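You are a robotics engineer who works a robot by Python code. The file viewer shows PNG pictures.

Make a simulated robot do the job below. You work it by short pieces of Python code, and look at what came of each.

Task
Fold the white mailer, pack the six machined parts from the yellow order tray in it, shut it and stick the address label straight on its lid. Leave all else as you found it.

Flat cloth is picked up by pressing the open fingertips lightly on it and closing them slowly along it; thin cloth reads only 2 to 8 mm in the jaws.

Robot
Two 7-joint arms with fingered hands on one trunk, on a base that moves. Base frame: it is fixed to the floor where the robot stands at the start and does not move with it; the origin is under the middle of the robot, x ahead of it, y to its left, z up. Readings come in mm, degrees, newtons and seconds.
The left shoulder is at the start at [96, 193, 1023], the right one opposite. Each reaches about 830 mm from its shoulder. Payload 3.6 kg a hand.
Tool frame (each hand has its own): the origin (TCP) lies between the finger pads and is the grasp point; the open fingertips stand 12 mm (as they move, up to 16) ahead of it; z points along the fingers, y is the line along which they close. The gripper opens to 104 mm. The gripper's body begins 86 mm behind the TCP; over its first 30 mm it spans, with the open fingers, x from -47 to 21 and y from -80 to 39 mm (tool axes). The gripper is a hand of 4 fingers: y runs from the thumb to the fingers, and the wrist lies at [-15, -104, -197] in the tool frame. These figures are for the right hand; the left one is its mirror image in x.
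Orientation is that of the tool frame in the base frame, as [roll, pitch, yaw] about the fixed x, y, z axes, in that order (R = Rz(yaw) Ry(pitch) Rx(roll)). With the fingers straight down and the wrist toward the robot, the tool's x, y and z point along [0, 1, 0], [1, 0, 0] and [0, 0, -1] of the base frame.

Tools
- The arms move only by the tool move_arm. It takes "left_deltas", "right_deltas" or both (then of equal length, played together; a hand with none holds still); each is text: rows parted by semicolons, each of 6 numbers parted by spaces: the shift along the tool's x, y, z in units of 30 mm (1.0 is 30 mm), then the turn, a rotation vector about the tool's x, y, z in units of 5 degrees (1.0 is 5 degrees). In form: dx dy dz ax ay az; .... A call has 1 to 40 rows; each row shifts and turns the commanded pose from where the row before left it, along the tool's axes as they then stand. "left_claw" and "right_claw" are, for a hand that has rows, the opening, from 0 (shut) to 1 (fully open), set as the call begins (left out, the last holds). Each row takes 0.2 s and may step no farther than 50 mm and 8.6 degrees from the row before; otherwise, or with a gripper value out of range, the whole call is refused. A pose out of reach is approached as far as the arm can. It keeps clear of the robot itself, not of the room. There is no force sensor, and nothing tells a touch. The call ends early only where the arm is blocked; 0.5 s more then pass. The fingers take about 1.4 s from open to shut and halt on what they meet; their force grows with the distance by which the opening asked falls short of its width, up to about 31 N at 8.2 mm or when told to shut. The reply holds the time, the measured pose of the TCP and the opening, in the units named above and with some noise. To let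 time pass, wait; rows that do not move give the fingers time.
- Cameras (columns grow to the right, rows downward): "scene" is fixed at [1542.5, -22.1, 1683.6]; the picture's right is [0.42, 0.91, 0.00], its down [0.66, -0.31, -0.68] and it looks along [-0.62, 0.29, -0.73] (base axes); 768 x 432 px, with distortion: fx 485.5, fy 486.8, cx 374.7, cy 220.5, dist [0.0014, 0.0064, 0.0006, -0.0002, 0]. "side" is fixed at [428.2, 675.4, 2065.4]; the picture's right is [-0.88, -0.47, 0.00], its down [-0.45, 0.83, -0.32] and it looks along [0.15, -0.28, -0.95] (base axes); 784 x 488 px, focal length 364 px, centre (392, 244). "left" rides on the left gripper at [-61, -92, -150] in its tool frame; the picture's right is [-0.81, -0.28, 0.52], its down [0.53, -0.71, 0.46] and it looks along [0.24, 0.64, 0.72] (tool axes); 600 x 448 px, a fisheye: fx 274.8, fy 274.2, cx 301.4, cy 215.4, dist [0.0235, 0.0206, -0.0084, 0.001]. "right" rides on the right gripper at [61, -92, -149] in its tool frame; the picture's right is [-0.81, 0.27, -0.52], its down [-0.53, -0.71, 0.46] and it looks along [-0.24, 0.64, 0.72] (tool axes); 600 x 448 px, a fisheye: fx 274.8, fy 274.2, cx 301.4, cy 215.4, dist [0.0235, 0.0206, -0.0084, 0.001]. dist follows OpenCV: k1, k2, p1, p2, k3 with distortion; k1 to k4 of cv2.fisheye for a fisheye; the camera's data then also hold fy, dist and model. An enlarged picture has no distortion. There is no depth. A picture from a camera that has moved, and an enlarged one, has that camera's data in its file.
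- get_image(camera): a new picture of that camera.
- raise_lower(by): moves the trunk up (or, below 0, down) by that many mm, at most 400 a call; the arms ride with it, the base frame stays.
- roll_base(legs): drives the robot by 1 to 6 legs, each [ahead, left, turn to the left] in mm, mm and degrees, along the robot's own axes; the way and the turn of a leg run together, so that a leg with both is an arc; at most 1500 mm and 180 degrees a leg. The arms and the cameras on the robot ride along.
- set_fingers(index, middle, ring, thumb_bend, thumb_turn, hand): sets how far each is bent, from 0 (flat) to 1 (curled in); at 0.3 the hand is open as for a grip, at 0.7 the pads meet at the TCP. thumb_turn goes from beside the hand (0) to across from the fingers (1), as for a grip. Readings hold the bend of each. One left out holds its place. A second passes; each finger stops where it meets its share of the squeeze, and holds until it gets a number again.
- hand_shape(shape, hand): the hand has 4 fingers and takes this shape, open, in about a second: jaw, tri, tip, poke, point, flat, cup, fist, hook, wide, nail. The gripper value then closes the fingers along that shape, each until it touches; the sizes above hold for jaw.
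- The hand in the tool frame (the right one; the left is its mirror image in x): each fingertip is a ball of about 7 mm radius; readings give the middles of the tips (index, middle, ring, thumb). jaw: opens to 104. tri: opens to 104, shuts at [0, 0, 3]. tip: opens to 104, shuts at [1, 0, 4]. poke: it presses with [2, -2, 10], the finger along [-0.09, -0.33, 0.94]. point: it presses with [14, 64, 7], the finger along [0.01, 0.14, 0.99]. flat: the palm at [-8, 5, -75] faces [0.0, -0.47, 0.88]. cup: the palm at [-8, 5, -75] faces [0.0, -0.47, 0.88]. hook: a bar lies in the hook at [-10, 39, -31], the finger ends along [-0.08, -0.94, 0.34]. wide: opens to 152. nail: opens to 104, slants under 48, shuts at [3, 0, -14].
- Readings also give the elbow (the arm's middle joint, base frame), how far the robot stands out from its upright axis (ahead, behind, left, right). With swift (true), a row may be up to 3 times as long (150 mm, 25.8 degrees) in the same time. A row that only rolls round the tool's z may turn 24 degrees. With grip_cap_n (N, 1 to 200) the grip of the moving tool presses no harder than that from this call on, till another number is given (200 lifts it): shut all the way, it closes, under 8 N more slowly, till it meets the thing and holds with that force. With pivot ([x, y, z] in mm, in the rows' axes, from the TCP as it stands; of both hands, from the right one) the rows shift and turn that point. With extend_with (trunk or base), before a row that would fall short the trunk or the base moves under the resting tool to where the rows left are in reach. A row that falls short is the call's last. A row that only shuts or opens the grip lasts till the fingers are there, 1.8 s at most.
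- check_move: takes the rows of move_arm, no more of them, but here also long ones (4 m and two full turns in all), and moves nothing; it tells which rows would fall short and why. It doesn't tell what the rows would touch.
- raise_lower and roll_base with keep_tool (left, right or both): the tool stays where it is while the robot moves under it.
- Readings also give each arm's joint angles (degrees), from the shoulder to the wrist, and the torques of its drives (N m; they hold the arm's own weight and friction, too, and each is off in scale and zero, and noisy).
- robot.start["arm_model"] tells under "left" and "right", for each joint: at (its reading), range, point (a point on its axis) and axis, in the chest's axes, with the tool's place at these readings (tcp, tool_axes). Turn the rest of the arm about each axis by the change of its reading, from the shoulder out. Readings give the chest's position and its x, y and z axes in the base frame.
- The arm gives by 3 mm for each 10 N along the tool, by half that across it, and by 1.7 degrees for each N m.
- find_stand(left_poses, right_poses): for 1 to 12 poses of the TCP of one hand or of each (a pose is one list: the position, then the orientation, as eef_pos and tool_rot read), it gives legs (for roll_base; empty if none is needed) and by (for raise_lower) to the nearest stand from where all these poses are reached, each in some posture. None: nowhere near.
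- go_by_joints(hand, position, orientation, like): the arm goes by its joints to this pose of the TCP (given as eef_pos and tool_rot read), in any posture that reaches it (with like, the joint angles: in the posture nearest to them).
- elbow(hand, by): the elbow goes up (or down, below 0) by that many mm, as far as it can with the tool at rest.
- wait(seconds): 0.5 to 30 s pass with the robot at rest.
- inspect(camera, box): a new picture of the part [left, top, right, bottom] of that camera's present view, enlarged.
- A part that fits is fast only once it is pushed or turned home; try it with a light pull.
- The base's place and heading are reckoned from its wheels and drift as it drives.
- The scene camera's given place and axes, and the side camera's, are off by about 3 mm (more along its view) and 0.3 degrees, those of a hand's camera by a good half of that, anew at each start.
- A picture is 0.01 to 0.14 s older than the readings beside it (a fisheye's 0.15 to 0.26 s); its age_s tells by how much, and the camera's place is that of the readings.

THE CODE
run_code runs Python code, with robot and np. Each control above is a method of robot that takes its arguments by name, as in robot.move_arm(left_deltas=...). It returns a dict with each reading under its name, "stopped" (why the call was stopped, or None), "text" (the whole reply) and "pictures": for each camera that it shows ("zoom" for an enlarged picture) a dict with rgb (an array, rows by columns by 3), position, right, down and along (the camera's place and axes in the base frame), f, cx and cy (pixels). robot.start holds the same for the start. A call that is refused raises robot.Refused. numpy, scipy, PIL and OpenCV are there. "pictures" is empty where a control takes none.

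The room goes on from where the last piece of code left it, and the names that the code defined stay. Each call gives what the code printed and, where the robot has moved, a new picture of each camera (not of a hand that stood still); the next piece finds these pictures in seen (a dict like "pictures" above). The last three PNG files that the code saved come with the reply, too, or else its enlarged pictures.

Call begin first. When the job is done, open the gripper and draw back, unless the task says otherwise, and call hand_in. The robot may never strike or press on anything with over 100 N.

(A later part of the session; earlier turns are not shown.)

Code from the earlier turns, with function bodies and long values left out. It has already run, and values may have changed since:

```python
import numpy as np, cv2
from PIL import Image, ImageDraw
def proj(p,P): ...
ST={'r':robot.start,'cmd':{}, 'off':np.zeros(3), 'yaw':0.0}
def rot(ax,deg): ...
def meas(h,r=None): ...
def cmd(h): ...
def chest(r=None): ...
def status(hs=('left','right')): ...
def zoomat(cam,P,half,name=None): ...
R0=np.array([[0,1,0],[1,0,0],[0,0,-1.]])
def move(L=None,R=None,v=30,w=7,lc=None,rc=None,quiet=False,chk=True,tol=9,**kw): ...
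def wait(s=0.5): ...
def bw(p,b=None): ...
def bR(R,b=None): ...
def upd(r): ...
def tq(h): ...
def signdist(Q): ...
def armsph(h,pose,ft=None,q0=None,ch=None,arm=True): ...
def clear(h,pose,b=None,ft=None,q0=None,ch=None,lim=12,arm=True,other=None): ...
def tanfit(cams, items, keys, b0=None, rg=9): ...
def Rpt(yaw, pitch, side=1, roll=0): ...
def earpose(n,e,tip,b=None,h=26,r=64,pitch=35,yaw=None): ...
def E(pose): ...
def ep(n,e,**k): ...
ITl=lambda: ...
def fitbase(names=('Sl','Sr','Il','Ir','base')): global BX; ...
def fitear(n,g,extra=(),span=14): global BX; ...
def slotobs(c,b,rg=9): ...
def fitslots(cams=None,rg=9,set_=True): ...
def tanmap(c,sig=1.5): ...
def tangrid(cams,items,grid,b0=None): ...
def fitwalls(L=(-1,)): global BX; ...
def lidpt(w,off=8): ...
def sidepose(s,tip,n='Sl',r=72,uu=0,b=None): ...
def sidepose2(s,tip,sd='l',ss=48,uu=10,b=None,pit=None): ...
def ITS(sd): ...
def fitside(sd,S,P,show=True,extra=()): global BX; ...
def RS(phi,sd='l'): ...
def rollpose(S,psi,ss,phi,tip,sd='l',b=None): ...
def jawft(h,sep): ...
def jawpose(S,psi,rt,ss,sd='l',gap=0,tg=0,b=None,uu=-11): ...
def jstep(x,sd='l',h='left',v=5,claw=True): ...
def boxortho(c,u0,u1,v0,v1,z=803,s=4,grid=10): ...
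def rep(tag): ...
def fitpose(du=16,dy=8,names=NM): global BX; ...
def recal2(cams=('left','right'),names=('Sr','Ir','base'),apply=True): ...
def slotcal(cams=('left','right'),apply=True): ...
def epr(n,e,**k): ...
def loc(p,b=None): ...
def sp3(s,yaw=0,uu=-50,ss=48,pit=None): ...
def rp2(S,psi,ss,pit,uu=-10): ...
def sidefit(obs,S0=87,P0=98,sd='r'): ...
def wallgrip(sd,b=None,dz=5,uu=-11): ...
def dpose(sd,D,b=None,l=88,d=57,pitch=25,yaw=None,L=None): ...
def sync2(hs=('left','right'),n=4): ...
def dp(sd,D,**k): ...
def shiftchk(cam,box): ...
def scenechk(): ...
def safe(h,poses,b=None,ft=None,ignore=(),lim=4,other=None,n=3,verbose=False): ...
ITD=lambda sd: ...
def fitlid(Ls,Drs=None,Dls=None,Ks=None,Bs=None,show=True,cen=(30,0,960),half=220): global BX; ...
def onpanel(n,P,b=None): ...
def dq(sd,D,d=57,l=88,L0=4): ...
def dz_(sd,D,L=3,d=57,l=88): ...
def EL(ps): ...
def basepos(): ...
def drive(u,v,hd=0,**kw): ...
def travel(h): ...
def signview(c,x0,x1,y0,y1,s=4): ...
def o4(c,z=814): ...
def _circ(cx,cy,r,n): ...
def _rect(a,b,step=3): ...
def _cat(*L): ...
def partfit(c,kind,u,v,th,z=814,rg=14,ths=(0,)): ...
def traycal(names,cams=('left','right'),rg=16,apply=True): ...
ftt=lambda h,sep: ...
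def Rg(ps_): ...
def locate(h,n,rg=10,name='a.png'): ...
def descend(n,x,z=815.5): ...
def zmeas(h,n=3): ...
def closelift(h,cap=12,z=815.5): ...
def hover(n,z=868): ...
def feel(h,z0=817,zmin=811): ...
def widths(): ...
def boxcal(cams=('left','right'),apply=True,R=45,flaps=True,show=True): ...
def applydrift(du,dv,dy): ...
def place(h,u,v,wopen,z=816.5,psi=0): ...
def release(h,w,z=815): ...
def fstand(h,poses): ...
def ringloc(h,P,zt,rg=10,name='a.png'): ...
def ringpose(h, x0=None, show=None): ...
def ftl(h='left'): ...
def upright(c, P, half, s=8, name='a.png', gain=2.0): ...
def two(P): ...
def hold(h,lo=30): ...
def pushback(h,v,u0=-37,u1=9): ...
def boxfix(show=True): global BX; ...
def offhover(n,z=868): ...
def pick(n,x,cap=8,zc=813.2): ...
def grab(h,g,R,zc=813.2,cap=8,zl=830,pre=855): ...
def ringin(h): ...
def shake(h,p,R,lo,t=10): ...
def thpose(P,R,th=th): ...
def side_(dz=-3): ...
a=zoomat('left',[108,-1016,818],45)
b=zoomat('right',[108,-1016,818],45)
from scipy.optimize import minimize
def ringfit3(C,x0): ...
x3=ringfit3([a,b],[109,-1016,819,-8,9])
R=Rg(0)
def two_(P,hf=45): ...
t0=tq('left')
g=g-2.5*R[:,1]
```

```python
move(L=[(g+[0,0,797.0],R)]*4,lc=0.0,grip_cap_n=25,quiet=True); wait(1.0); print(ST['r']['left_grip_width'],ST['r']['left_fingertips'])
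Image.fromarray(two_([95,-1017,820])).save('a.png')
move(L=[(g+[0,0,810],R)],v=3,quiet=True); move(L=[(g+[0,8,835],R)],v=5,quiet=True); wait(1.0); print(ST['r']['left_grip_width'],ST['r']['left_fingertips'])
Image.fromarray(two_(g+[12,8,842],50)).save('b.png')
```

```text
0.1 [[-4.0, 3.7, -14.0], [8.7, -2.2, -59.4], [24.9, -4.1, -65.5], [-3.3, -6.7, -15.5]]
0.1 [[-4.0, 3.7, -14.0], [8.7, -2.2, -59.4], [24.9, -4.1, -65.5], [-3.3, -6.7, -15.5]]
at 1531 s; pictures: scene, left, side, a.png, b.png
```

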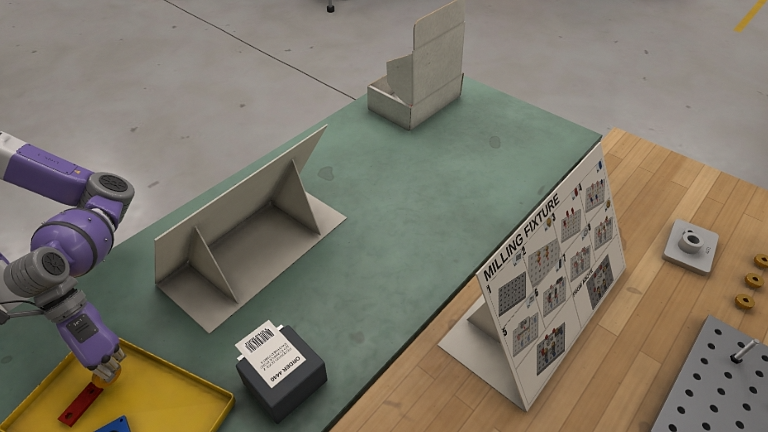

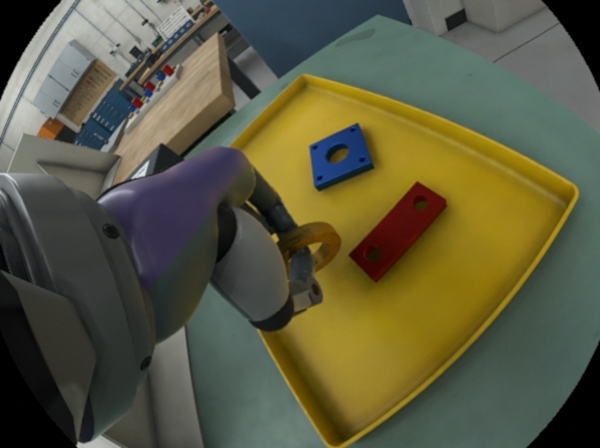

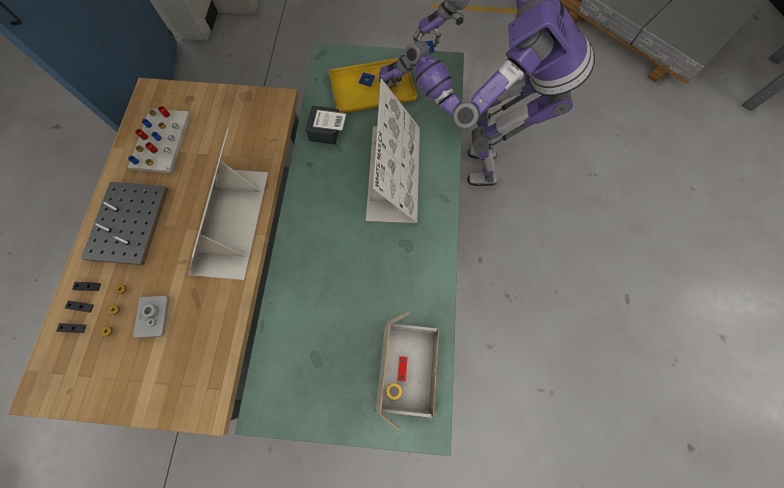

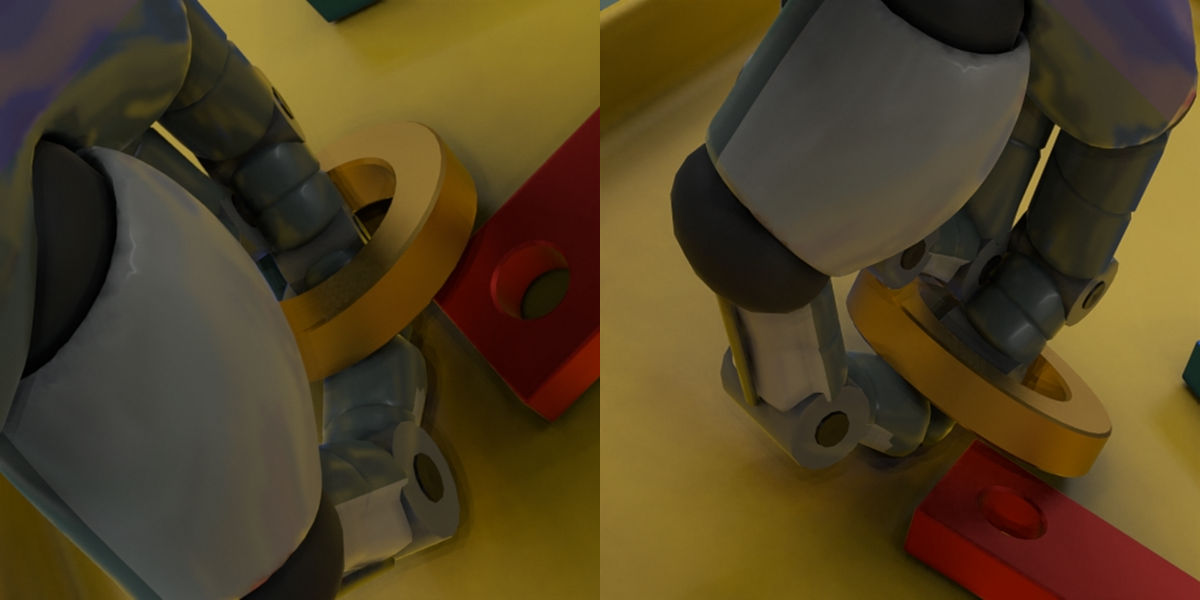

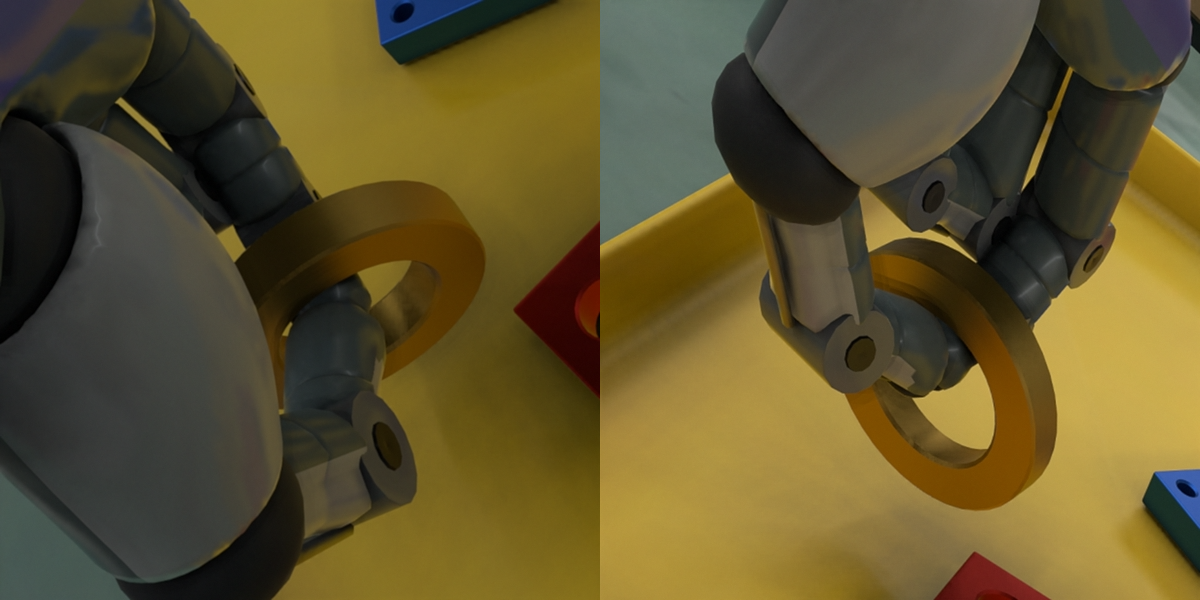

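```python
p=cmd('left')[0]
move(L=[(p+[0,0,30],R),(p,R)]*3+[(p+[-15,0,3],R),(p+[12,0,3],R)]*2+[(p+[0,-15,3],R),(p+[0,10,3],R)]*2+[(p,R)],v=35,quiet=True); wait(2)
Image.fromarray(two_(p+[0,0,5],50)).save('b.png'); print(ST['r']['left_fingertips'])
move(L=safe('left',[(p+[0,0,60],R),(np.array([-20,-990,905.]),R0)],lim=10,other=armsph('right',meas('right'))),v=12,quiet=True)
move(R=[(np.array([-50,-1212,890.]),R0)],v=6,w=2,quiet=True); hold('right',40)
upd(robot.raise_lower(by=90,keep_tool='both')); sync2(); status(); hold('right',40); print(basepos(),chest()[0] if isinstance(chest(),tuple) else chest())
```

```text
[[-4.4, 3.1, -14.2], [8.7, -2.2, -59.4], [24.9, -4.1, -65.5], [-3.3, -6.7, -15.5]]
right w 49.9 [  9.4  30.9   3.7  -7.8  30.7   4.4   0.1 -35.3   2.5]
left t=1547 p [ -19.8 -990.7  906.7] err [ 0.1 -0.   0.2] 0.0deg w 0.1 q [56, 48, -41, 126, 29, -87, 53] elb [-297. -759. 1028.]
right t=1547 p [  -49.9 -1211.9   890.6] err [-0.   0.   0.1] 0.0deg w 49.8 q [99, 35, -98, 125, 32, -86, 95] elb [ -171. -1514.  1128.]
right w 49.8 [  9.4  30.9   3.7  -7.8  30.7   4.4   0.1 -35.3   2.5]
(array([ -494.8, -1170.7]), -0.0041708462268048585) [ -450.3 -1167.7  1215.3]
at 1547 s; pictures: scene, right, left, side, b.png
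```

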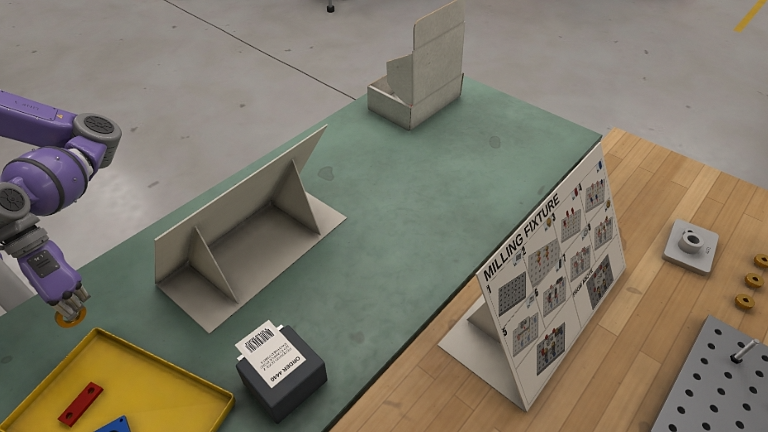

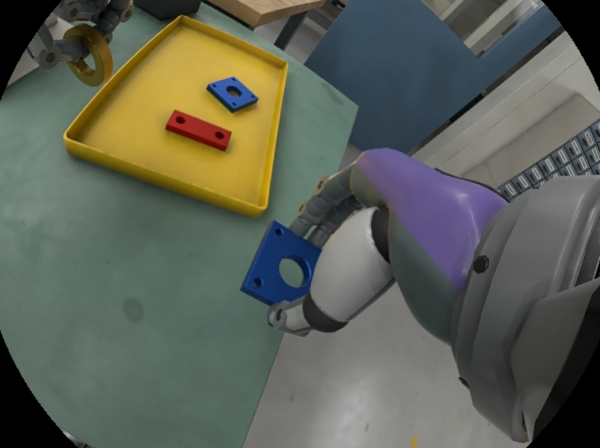

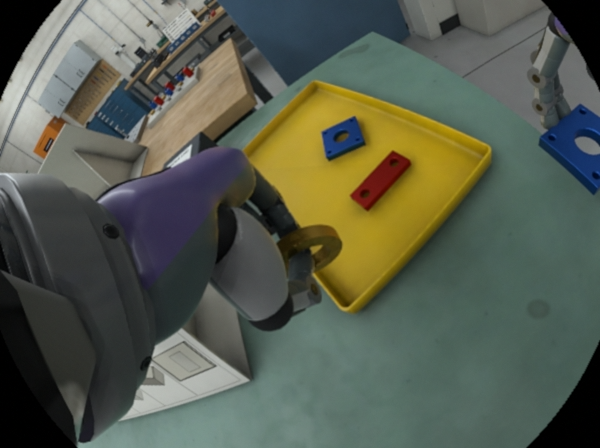

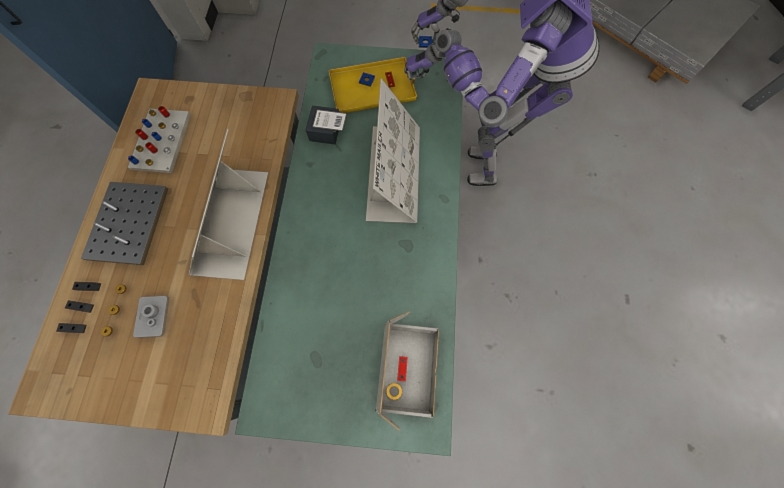

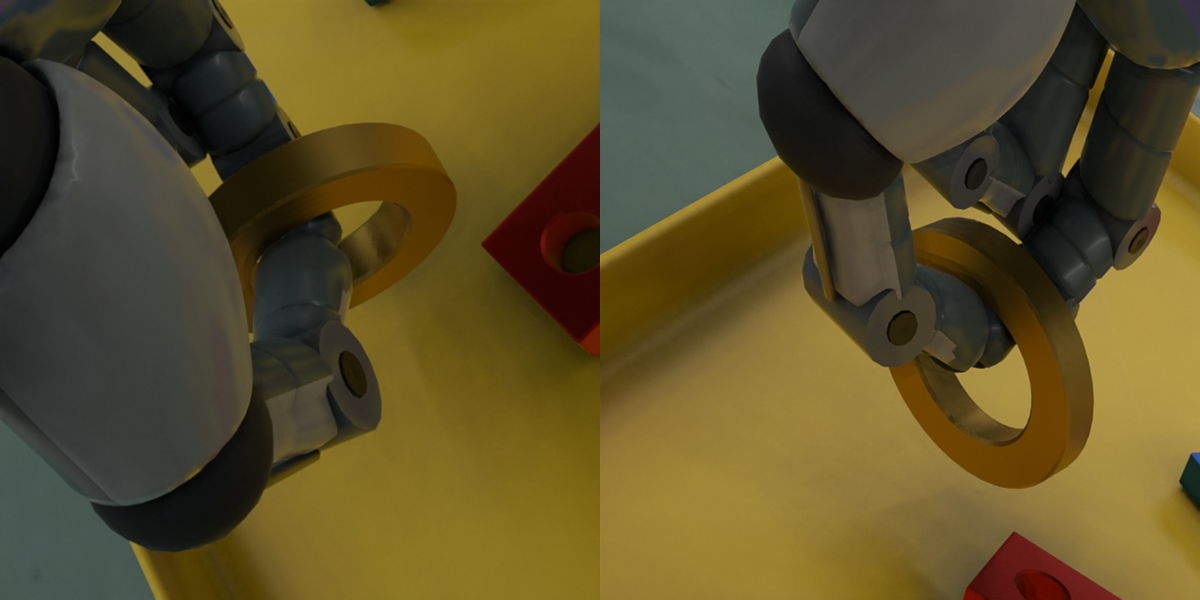

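```python
move(L=[(np.array([-20,-1000,945.]),R0)],R=[(np.array([-25,-1212,880.]),R0)],v=8,quiet=True)
drive(-630,-1171); hold('right',40)
move(R=[(np.array([-155,-1300+0,880.]),R0)] if False else [cmd('right')],quiet=True)
drive(-630,-260); hold('right',40); status()
```

```text
base (array([ -630.8, -1168.7]), 0.49582915377319514)
right w 49.3 [ 10.2  31.1   3.5  -7.7  32.4   3.5   0.1 -35.3   2.5]
base (array([-624.8, -259.2]), -0.10417084622680628)
right w 49.6 [  8.3  30.8   4.2  -7.7  32.4   3.5   0.7 -34.9   3.1]
left t=1561 p [-148.8  -89.2  945.3] err [0. 0. 0.] 0.0deg w 0.1 q [61, 46, -40, 128, 33, -94, 52] elb [-406.  147. 1033.]
right t=1561 p [-155.2 -301.9  880.6] err [0. 0. 0.] 0.0deg w 49.6 q [98, 34, -97, 119, 33, -83, 92] elb [-301. -596. 1124.]
at 1561 s; pictures: scene, right, left, side
```

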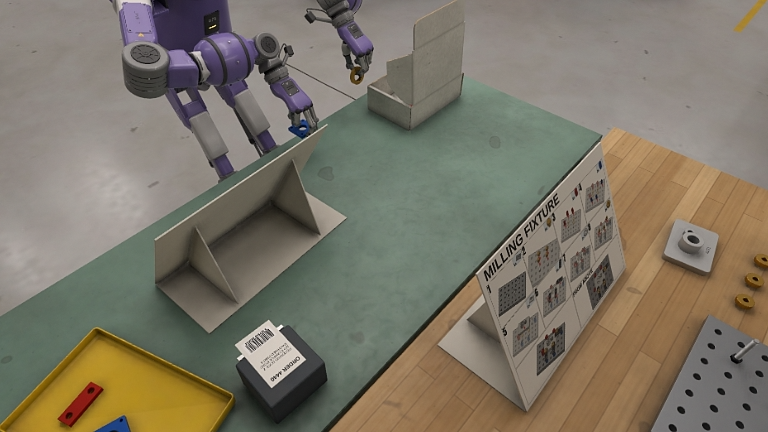

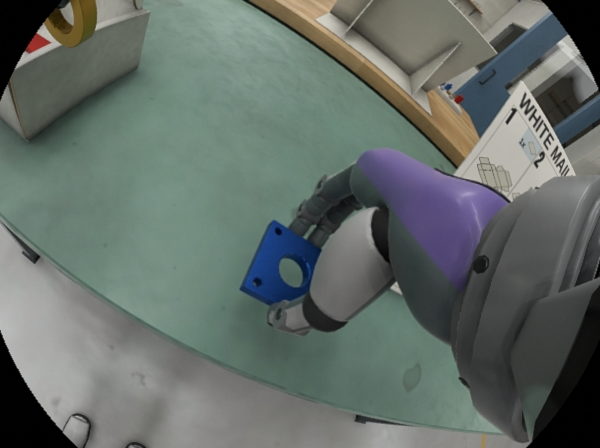

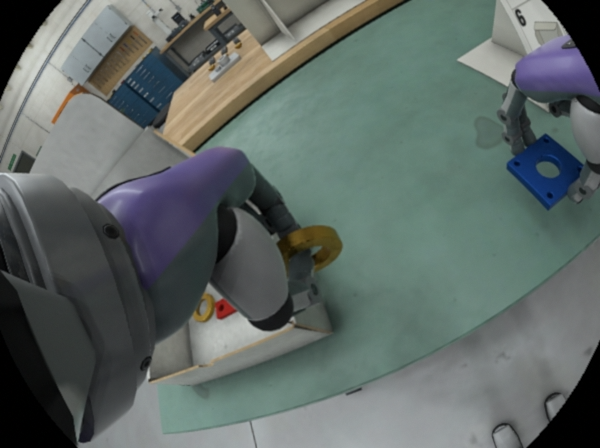

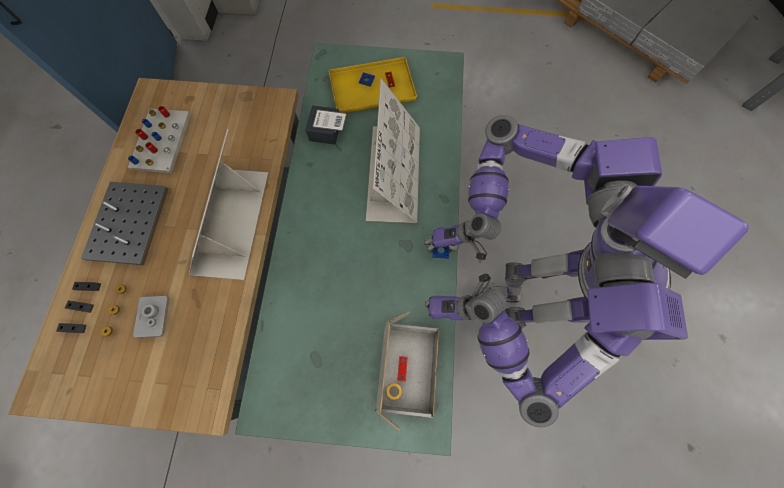

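```python
move(R=[(np.array([-155,-380,935.]),R0)],v=10,quiet=True)
drive(-630,50); hold('right',40); status()
f=boxcal(apply=False)
```

```text
base (array([-621.4,   58. ]), -0.5041708462268049)
right w 50.2 [  8.3  30.8   4.2  -9.4  30.5   4.1   0.6 -35.7   3.1]
left t=1568 p [-149.4  220.2  945.8] err [-0. -0.  0.] 0.0deg w 0.1 q [61, 46, -40, 128, 33, -94, 52] elb [-403.  458. 1034.]
right t=1568 p [-158.3  -70.4  934.6] err [0. 0. 0.] 0.0deg w 50.2 q [104, 50, -94, 128, 40, -79, 84] elb [-348. -358. 1161.]
drift [ 7.5  5.5 -0.2] score 12.3
at 1568 s; pictures: scene, right, left, side, a.png, b.png
```

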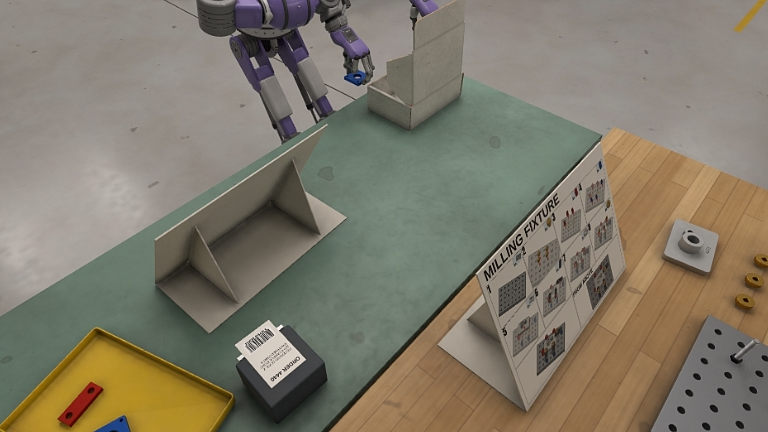

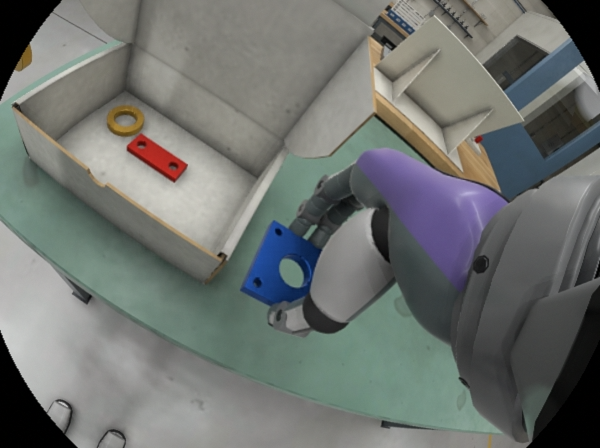

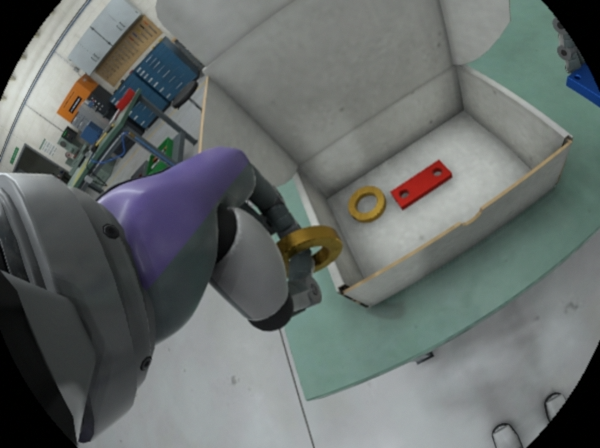

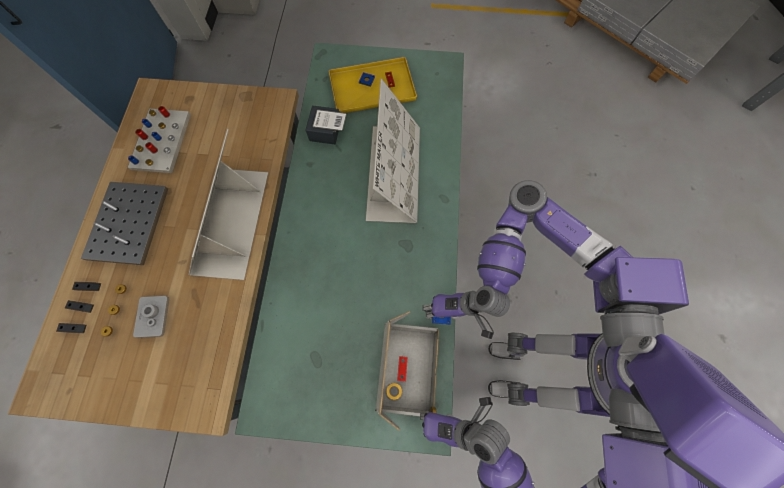

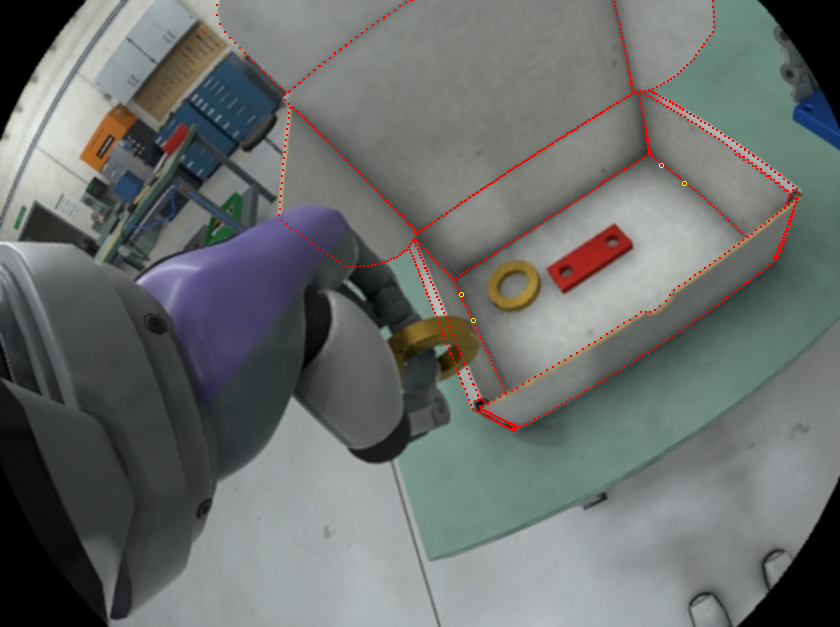

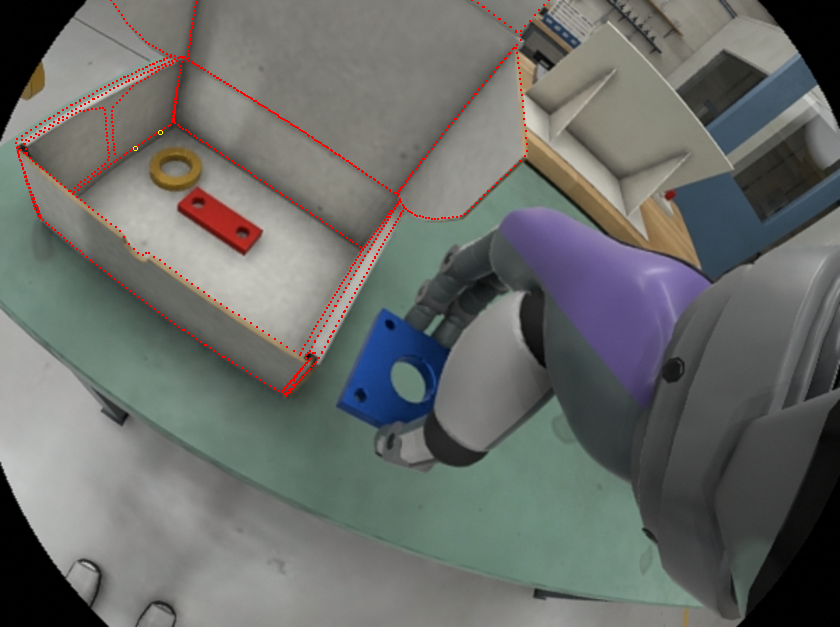

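```python
applydrift(7.5,2.5,-0.2); sync2(n=2); print(basepos())
move(R=[(np.array([-160,-170,935.]),R0)],v=10,quiet=True); hold('right',40)
R=bR(R0)
W=[(bw([-70,-60,950]),R),(bw([0,-62,945]),R),(bw([28,-64,900]),R),(bw([33,-66,835]),R)]
for w_ in W+[(bw([36,-66,822]),R),(bw([20,-66,800]),R)]: print(clear('left',w_,lim=14,other=armsph('right',meas('right')))[:2])
safe('left',W,lim=4,other=armsph('right',meas('right')))
move(L=W[:2],v=14,quiet=True); wait(1); move(L=W[2:],v=8); wait(1)
Image.fromarray(zoomat('left',bw([30,-66,825]),70)['rgb']).save('a.png'); Image.fromarray(zoomat('side',bw([0,0,830]),170)['rgb']).save('b.png')
```

```text
(array([-628.8,   53.5]), -0.3041708462268047)
right w 50.2 [  8.3  30.8   4.2  -8.   31.4   3.1   0.7 -35.1   3.1]
({}, array([  73.7,   13.7,  -56.5,  112.8,   18.4, -106.9,   61. ]))
({}, array([ 78.2,  11. , -54.8,  96.3,  20. , -96.5,  55.1]))
({'palm-L': 2, 'index-L': 2, 'middle-L': 2, 'ring-L': 7}, array([ 76.4,   9.2, -55.7,  86.3,  17.4, -87. ,  53.2]))
({'index-B': 3, 'middle-B': 11, 'palm-L': 2, 'index-L': 3, 'middle-L': 2, 'ring-L': 7}, array([ 71.9,   7.9, -57.6,  78.5,  13.2, -77.4,  53.8]))
({'index-B': 0, 'middle-B': 5, 'ring-B': 9, 'palm-L': 0, 'index-L': 1, 'middle-L': 0, 'ring-L': 5}, array([ 71.3,   7.3, -57.8,  76. ,  12.5, -75. ,  53.7]))
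({'index-base': 7, 'indextip-base': 4, 'thumb-base': 10, 'thumbtip-base': 5, 'index-table': 9, 'indextip-table': 6, 'thumb-table': 12, 'thumbtip-table': 7}, array([ 68.2,   8.1, -58.9,  77.7,  10.2, -74. ,  55.5]))
CLEAR left {'palm-L': 2, 'index-L': 2, 'middle-L': 2, 'index-B': 3}
Traceback (most recent call last):
  File "code222", line 6, in <module>
    safe('left',W,lim=4,other=armsph('right',meas('right')))
    ~~~~^^^^^^^^^^^^^^^^^^^^^^^^^^^^^^^^^^^^^^^^^^^^^^^^^^^^
  File "code129", line 16, in safe
    if worst: print('CLEAR',h,worst); raise RuntimeError('too close')
                                      ^^^^^^^^^^^^^^^^^^^^^^^^^^^^^^^
RuntimeError: too close
at 1572 s; pictures: scene, right, side
```

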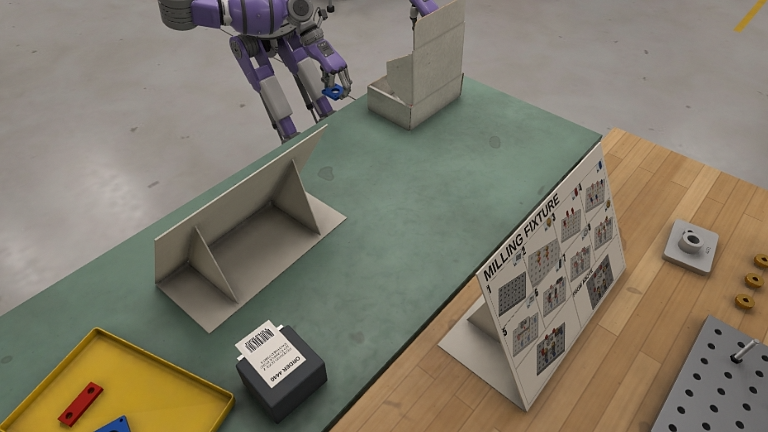

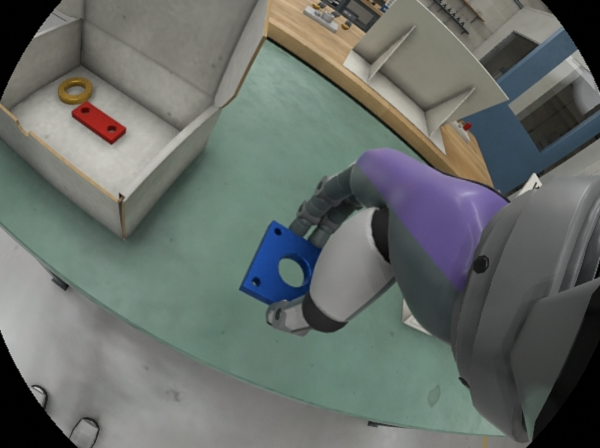

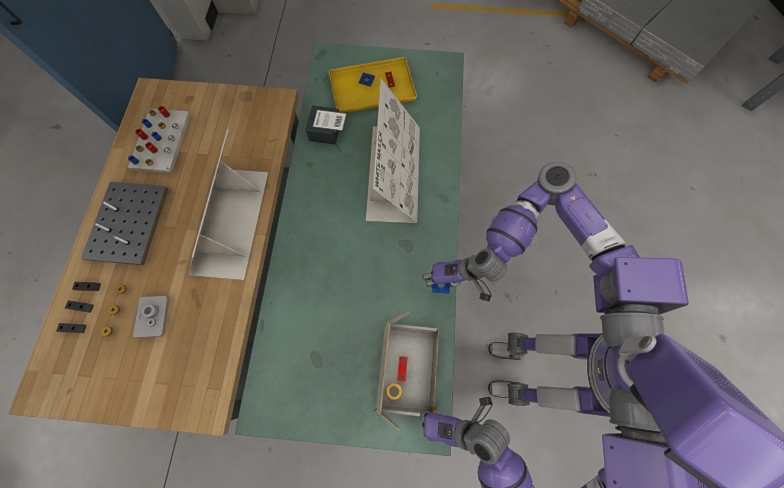

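```python
def Rt(t,psi=0): return bR(rot('y',-t)@Rg(psi))   # t>0: fingers point forward, wrist leans toward robot
print(Rt(15)[:,2])
ftn=np.array([[-2.8,22,-13.6],[8.8,-4.1,-47.2],[25.4,-7.4,-55.2],[-2.1,-22,-14.9]])
for t in (10,15,20):
    for P in ([20,-66,900],[20,-66,826],[42,-66,815],[48,-66,812]):
        print(t,P,clear('left',(bw(P),Rt(t)),ft=ftn,lim=14,other=armsph('right',meas('right')))[0])
```

```text
[ 0.3 -0.  -1. ]
10 [20, -66, 900] {'index-L': 3}
10 [20, -66, 826] {'index-B': 9, 'index-L': 10}
10 [42, -66, 815] {'index-B': -8, 'indextip-B': 6, 'middle-B': 6, 'ring-B': 12, 'palm-L': 9, 'index-L': -1, 'middle-L': 5, 'ring-L': 11}
10 [48, -66, 812] {'thumbtip-base': 13, 'palm-B': 12, 'index-B': -8, 'indextip-B': 0, 'middle-B': 0, 'ring-B': 6, 'palm-L': 4, 'index-L': -6, 'middle-L': 0, 'ring-L': 5}
15 [20, -66, 900] {'index-L': 7}
15 [20, -66, 826] {'index-B': 13, 'index-L': 13}
15 [42, -66, 815] {'thumbtip-base': 14, 'index-B': -9, 'indextip-B': 8, 'middle-B': 10, 'index-L': 0, 'middle-L': 12}
15 [48, -66, 812] {'thumb-base': 13, 'thumbtip-base': 11, 'index-B': -8, 'indextip-B': 2, 'middle-B': 4, 'ring-B': 11, 'palm-L': 11, 'index-L': -1, 'middle-L': 6, 'ring-L': 11, 'thumbtip-table': 13}
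20 [20, -66, 900] {'index-L': 12}
20 [20, -66, 826] {}
20 [42, -66, 815] {'thumb-base': 12, 'thumbtip-base': 11, 'hbase-F': 12, 'index-B': -4, 'indextip-B': 10, 'middle-B': 14, 'index-L': 4, 'thumbtip-table': 13}
20 [48, -66, 812] {'thumb-base': 9, 'thumbtip-base': 8, 'hbase-F': 13, 'index-B': -8, 'indextip-B': 4, 'middle-B': 8, 'index-L': 0, 'middle-L': 12, 'thumb-table': 11, 'thumbtip-table': 10}
at 1572 s; pictures: none, as the robot has not moved
```

```python
R=Rt(15)
W=[(bw([-70,-55,950]),bR(R0)),(bw([-10,-64,945]),R),(bw([8,-66,900]),R),(bw([8,-66,835]),R)]
safe('left',W+[(bw([8,-66,820]),R),(bw([28,-66,812]),R)],lim=3,other=armsph('right',meas('right')))
move(L=W[:2],v=14,w=3,quiet=True); wait(1); move(L=W[2:],v=8,quiet=True); wait(1)
i1=zoomat('left',bw([15,-66,825]),70)['rgb']
move(L=[(bw([8,-66,819]),R)],v=3,quiet=True); move(L=[(bw([18,-66,817]),R),(bw([28,-66,812]),R)],v=3); wait(0.5)
i2=zoomat('left',bw([15,-66,825]),70)['rgb']
Image.fromarray(np.hstack([i1,i2])).save('a.png')
```

```text
left t=1585 p [-46.   25.5 815.2] err [-0.4  1.4  3.2] 0.5deg w 0.1 q [67, 13, -66, 86, -4, -69, 68] elb [-354.  286.  982.]
at 1586 s; pictures: scene, left, side, a.png
```

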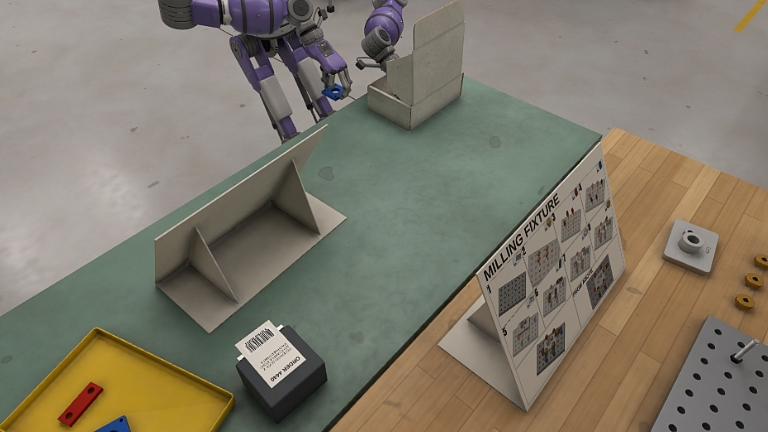

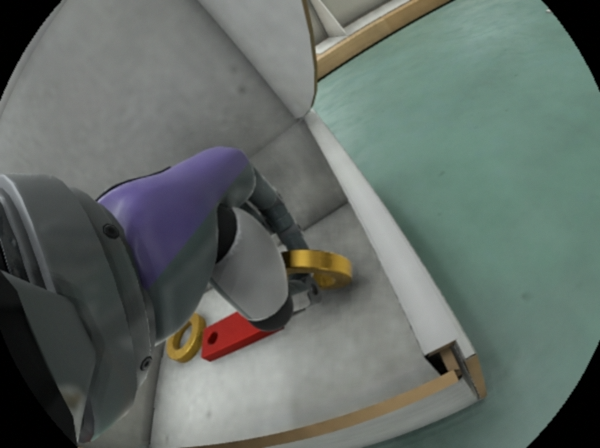

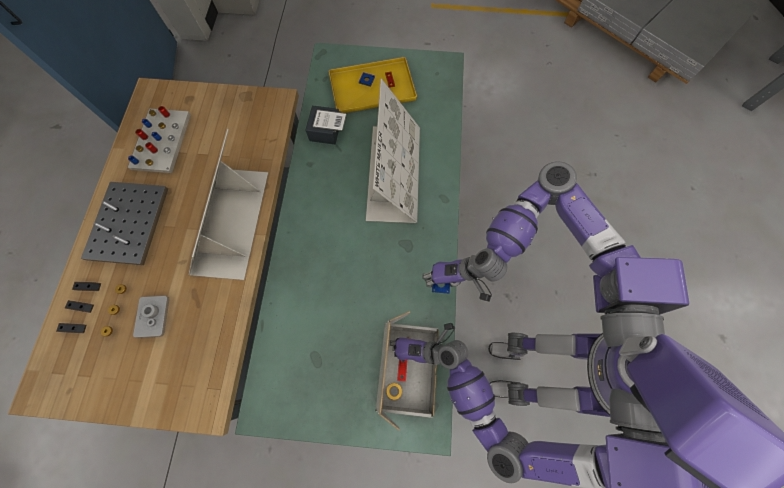

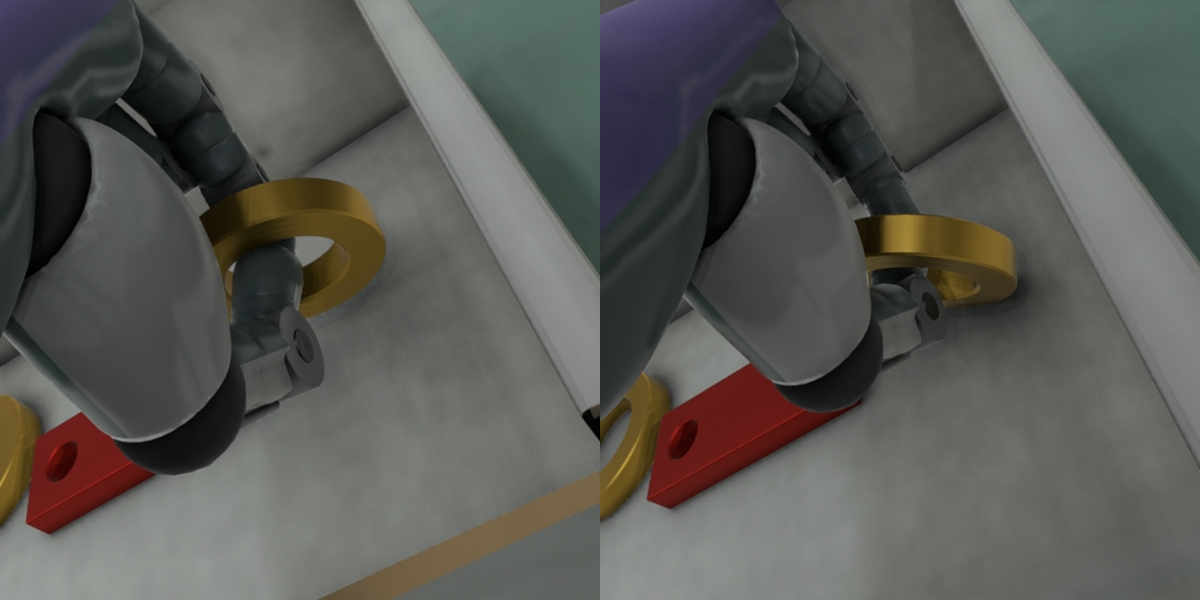

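```python
c=zoomat('left',bw([25,-70,825]),45); Image.fromarray(c['rgb']).save('b.png')
x3=ringfit3([c],list(bw([20,-72,828]))+[0,-70]); print(loc(x3[:3]),(rot('x',x3[3])@rot('y',x3[4]))[:,2])
for t in (0,8,15):
    for P in ([18,-66,806],[8,-66,803],[0,-66,803]):
        print(t,P,clear('left',(bw(P),Rt(t)),ft=ftn,lim=14,other=armsph('right',meas('right')))[0])
```

```text
[ 47.4 -50.1 803.8] [-0.5  0.8  0.3]
0 [18, -66, 806] {'index-base': 14, 'indextip-base': 10, 'thumbtip-base': 11, 'index-B': 4, 'indextip-table': 12, 'thumbtip-table': 13}
0 [8, -66, 803] {'index-base': 11, 'indextip-base': 7, 'thumbtip-base': 8, 'index-B': 14, 'index-table': 13, 'indextip-table': 9, 'thumbtip-table': 10}
0 [0, -66, 803] {'index-base': 11, 'indextip-base': 7, 'thumbtip-base': 8, 'index-table': 13, 'indextip-table': 9, 'thumbtip-table': 10}
8 [18, -66, 806] {'indextip-base': 13, 'thumb-base': 13, 'thumbtip-base': 8, 'index-B': 9, 'thumbtip-table': 10}
8 [8, -66, 803] {'indextip-base': 10, 'thumb-base': 10, 'thumbtip-base': 5, 'hbase-F': 14, 'indextip-table': 12, 'thumb-table': 12, 'thumbtip-table': 7}
8 [0, -66, 803] {'indextip-base': 10, 'thumb-base': 10, 'thumbtip-base': 5, 'hbase-F': 12, 'indextip-table': 12, 'thumb-table': 12, 'thumbtip-table': 7}
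15 [18, -66, 806] {'thumb-base': 7, 'thumbtip-base': 5, 'hbase-F': 5, 'thumb-table': 9, 'thumbtip-table': 7}
15 [8, -66, 803] {'indextip-base': 12, 'thumb-base': 4, 'thumbtip-base': 2, 'hbase-F': 0, 'indextip-table': 14, 'thumb-table': 6, 'thumbtip-table': 4}
15 [0, -66, 803] {'indextip-base': 12, 'thumb-base': 4, 'thumbtip-base': 2, 'hbase-F': 1, 'palm-F': 9, 'thumb-F': 10, 'indextip-table': 14, 'thumb-table': 6, 'thumbtip-table': 4}
at 1588 s; pictures: b.png, a.png
```

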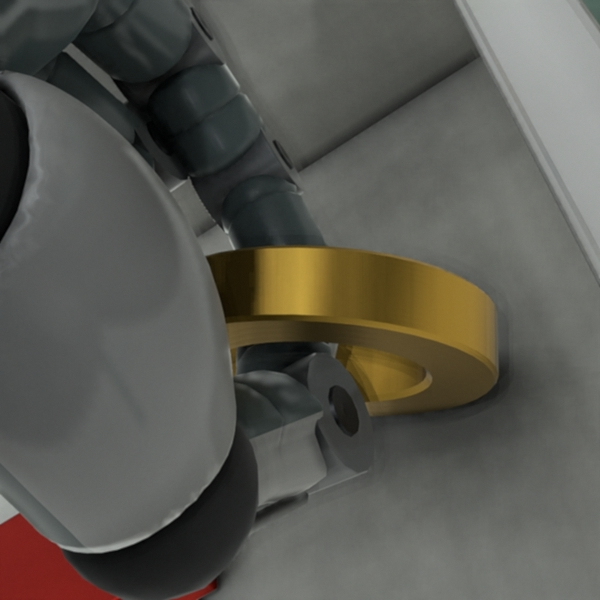

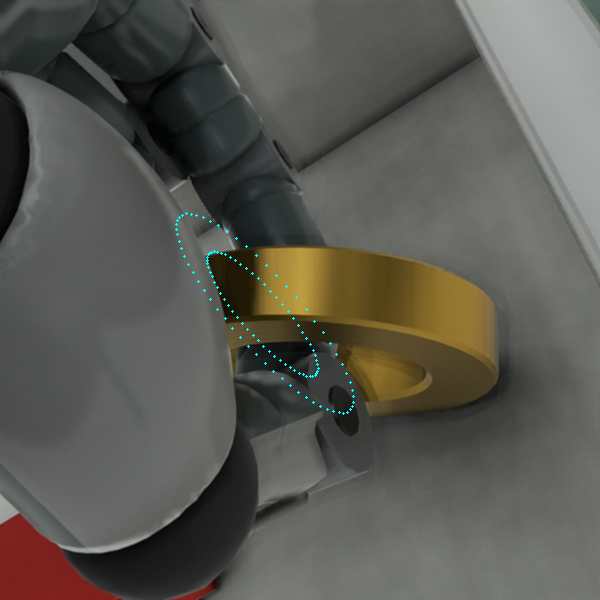

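```python
W=[(bw([20,-67,810]),Rt(10)),(bw([12,-68,805]),Rt(5)),(bw([8,-68,800]),Rt(2))]
safe('left',W,lim=2,other=armsph('right',meas('right')))
move(L=W,v=3,w=1.5); wait(0.5); i1=zoomat('left',bw([20,-70,820]),60)['rgb']
for w in (8,16,24): move(L=[W[-1]]*2,lc=w/104,quiet=True)
wait(0.8); i2=zoomat('left',bw([20,-70,820]),60)['rgb']; print(ST['r']['left_fingertips'])
Image.fromarray(np.hstack([i1,i2])).save('a.png')
```

```text
left t=1592 p [-63.1  23.3 808.2] err [2.5 0.9 8.2] 0.8deg w 0.1 q [70, 11, -64, 83, 10, -74, 62] elb [-341.  278.  994.]
[[-2.8, 15.9, -14.8], [7.6, -4.5, -49.3], [24.9, -7.4, -57.7], [-3.1, -8.1, -16.9]]
at 1601 s; pictures: scene, left, side, a.png
```

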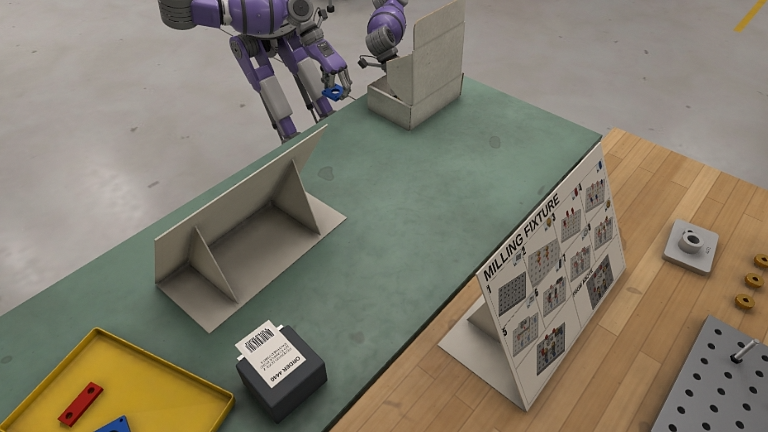

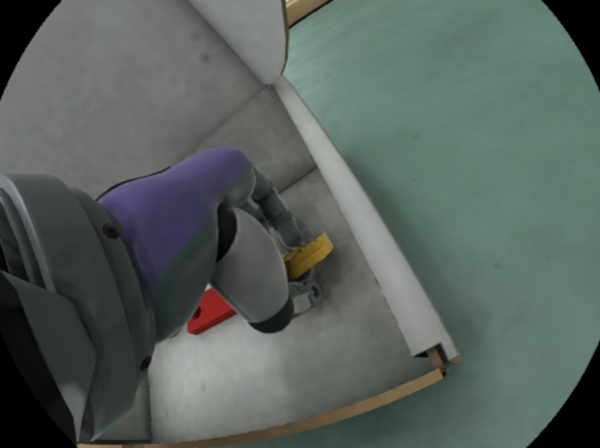

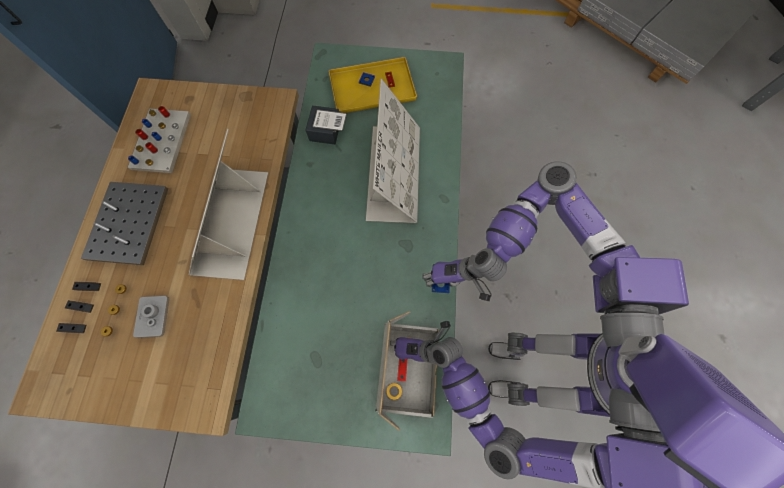

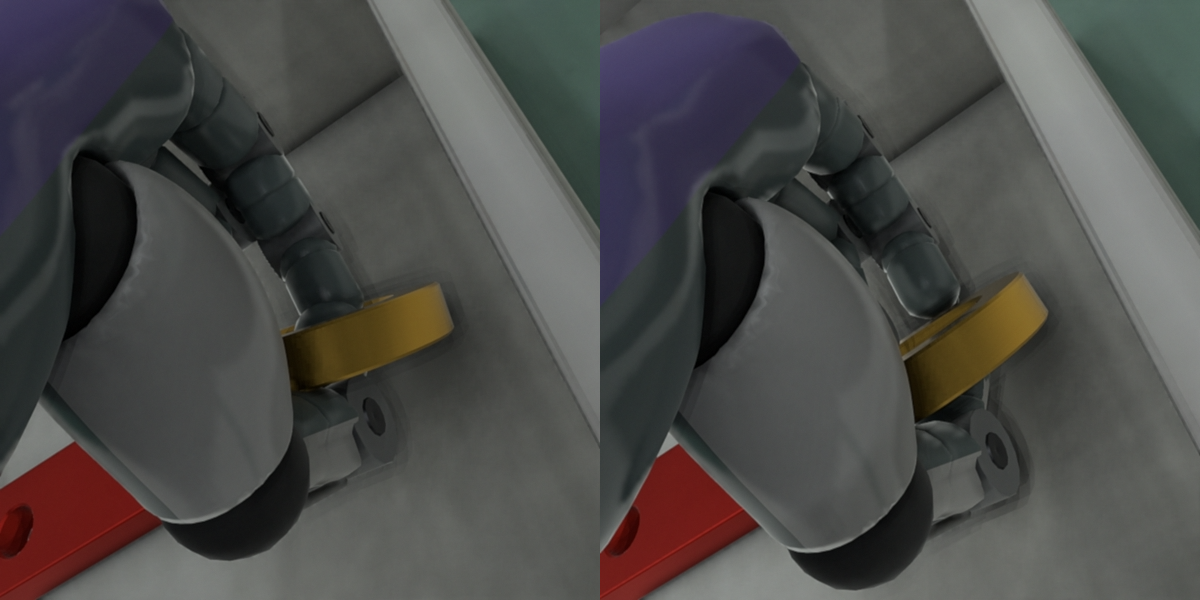

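```python
status()
P=loc(meas('left')[0]); print(P)
move(L=[(bw([8,-68,806]),Rt(0))],v=2,w=1,quiet=True)
move(L=[(bw([8,-68,806]),Rt(0))]*3,lc=40/104,quiet=True); wait(0.8); print(ST['r']['left_fingertips']); i1=zoomat('left',bw([15,-70,820]),60)['rgb']; status()
Image.fromarray(i1).save('a.png')
```

```text
left t=1601 p [-65.2  24.6 798.8] err [ 0.4  2.2 -1.2] 0.0deg w 14.8 q [69, 11, -65, 82, 10, -74, 62] elb [-341.  277.  991.]
right t=1601 p [-157.2 -169.6  933.3] err [ 2.8  0.4 -1.7] 0.3deg w 49.3 q [104, 67, -93, 127, 44, -66, 70] elb [-428. -415. 1175.]
[  8.4 -65.8 798.8]
[[-1.5, 27.4, -14.4], [9.4, -3.8, -47.8], [25.5, -6.4, -55.9], [-2.0, -27.8, -16.4]]
left t=1607 p [-66.9  22.1 804.2] err [-1.3 -0.3 -1.8] 0.3deg w 42.3 q [70, 11, -64, 82, 12, -76, 60] elb [-340.  274.  997.]
right t=1607 p [-157.2 -169.6  933.3] err [ 2.8  0.4 -1.7] 0.3deg w 49.6 q [104, 67, -93, 127, 44, -66, 70] elb [-428. -415. 1175.]
at 1607 s; pictures: scene, left, side, a.png
```

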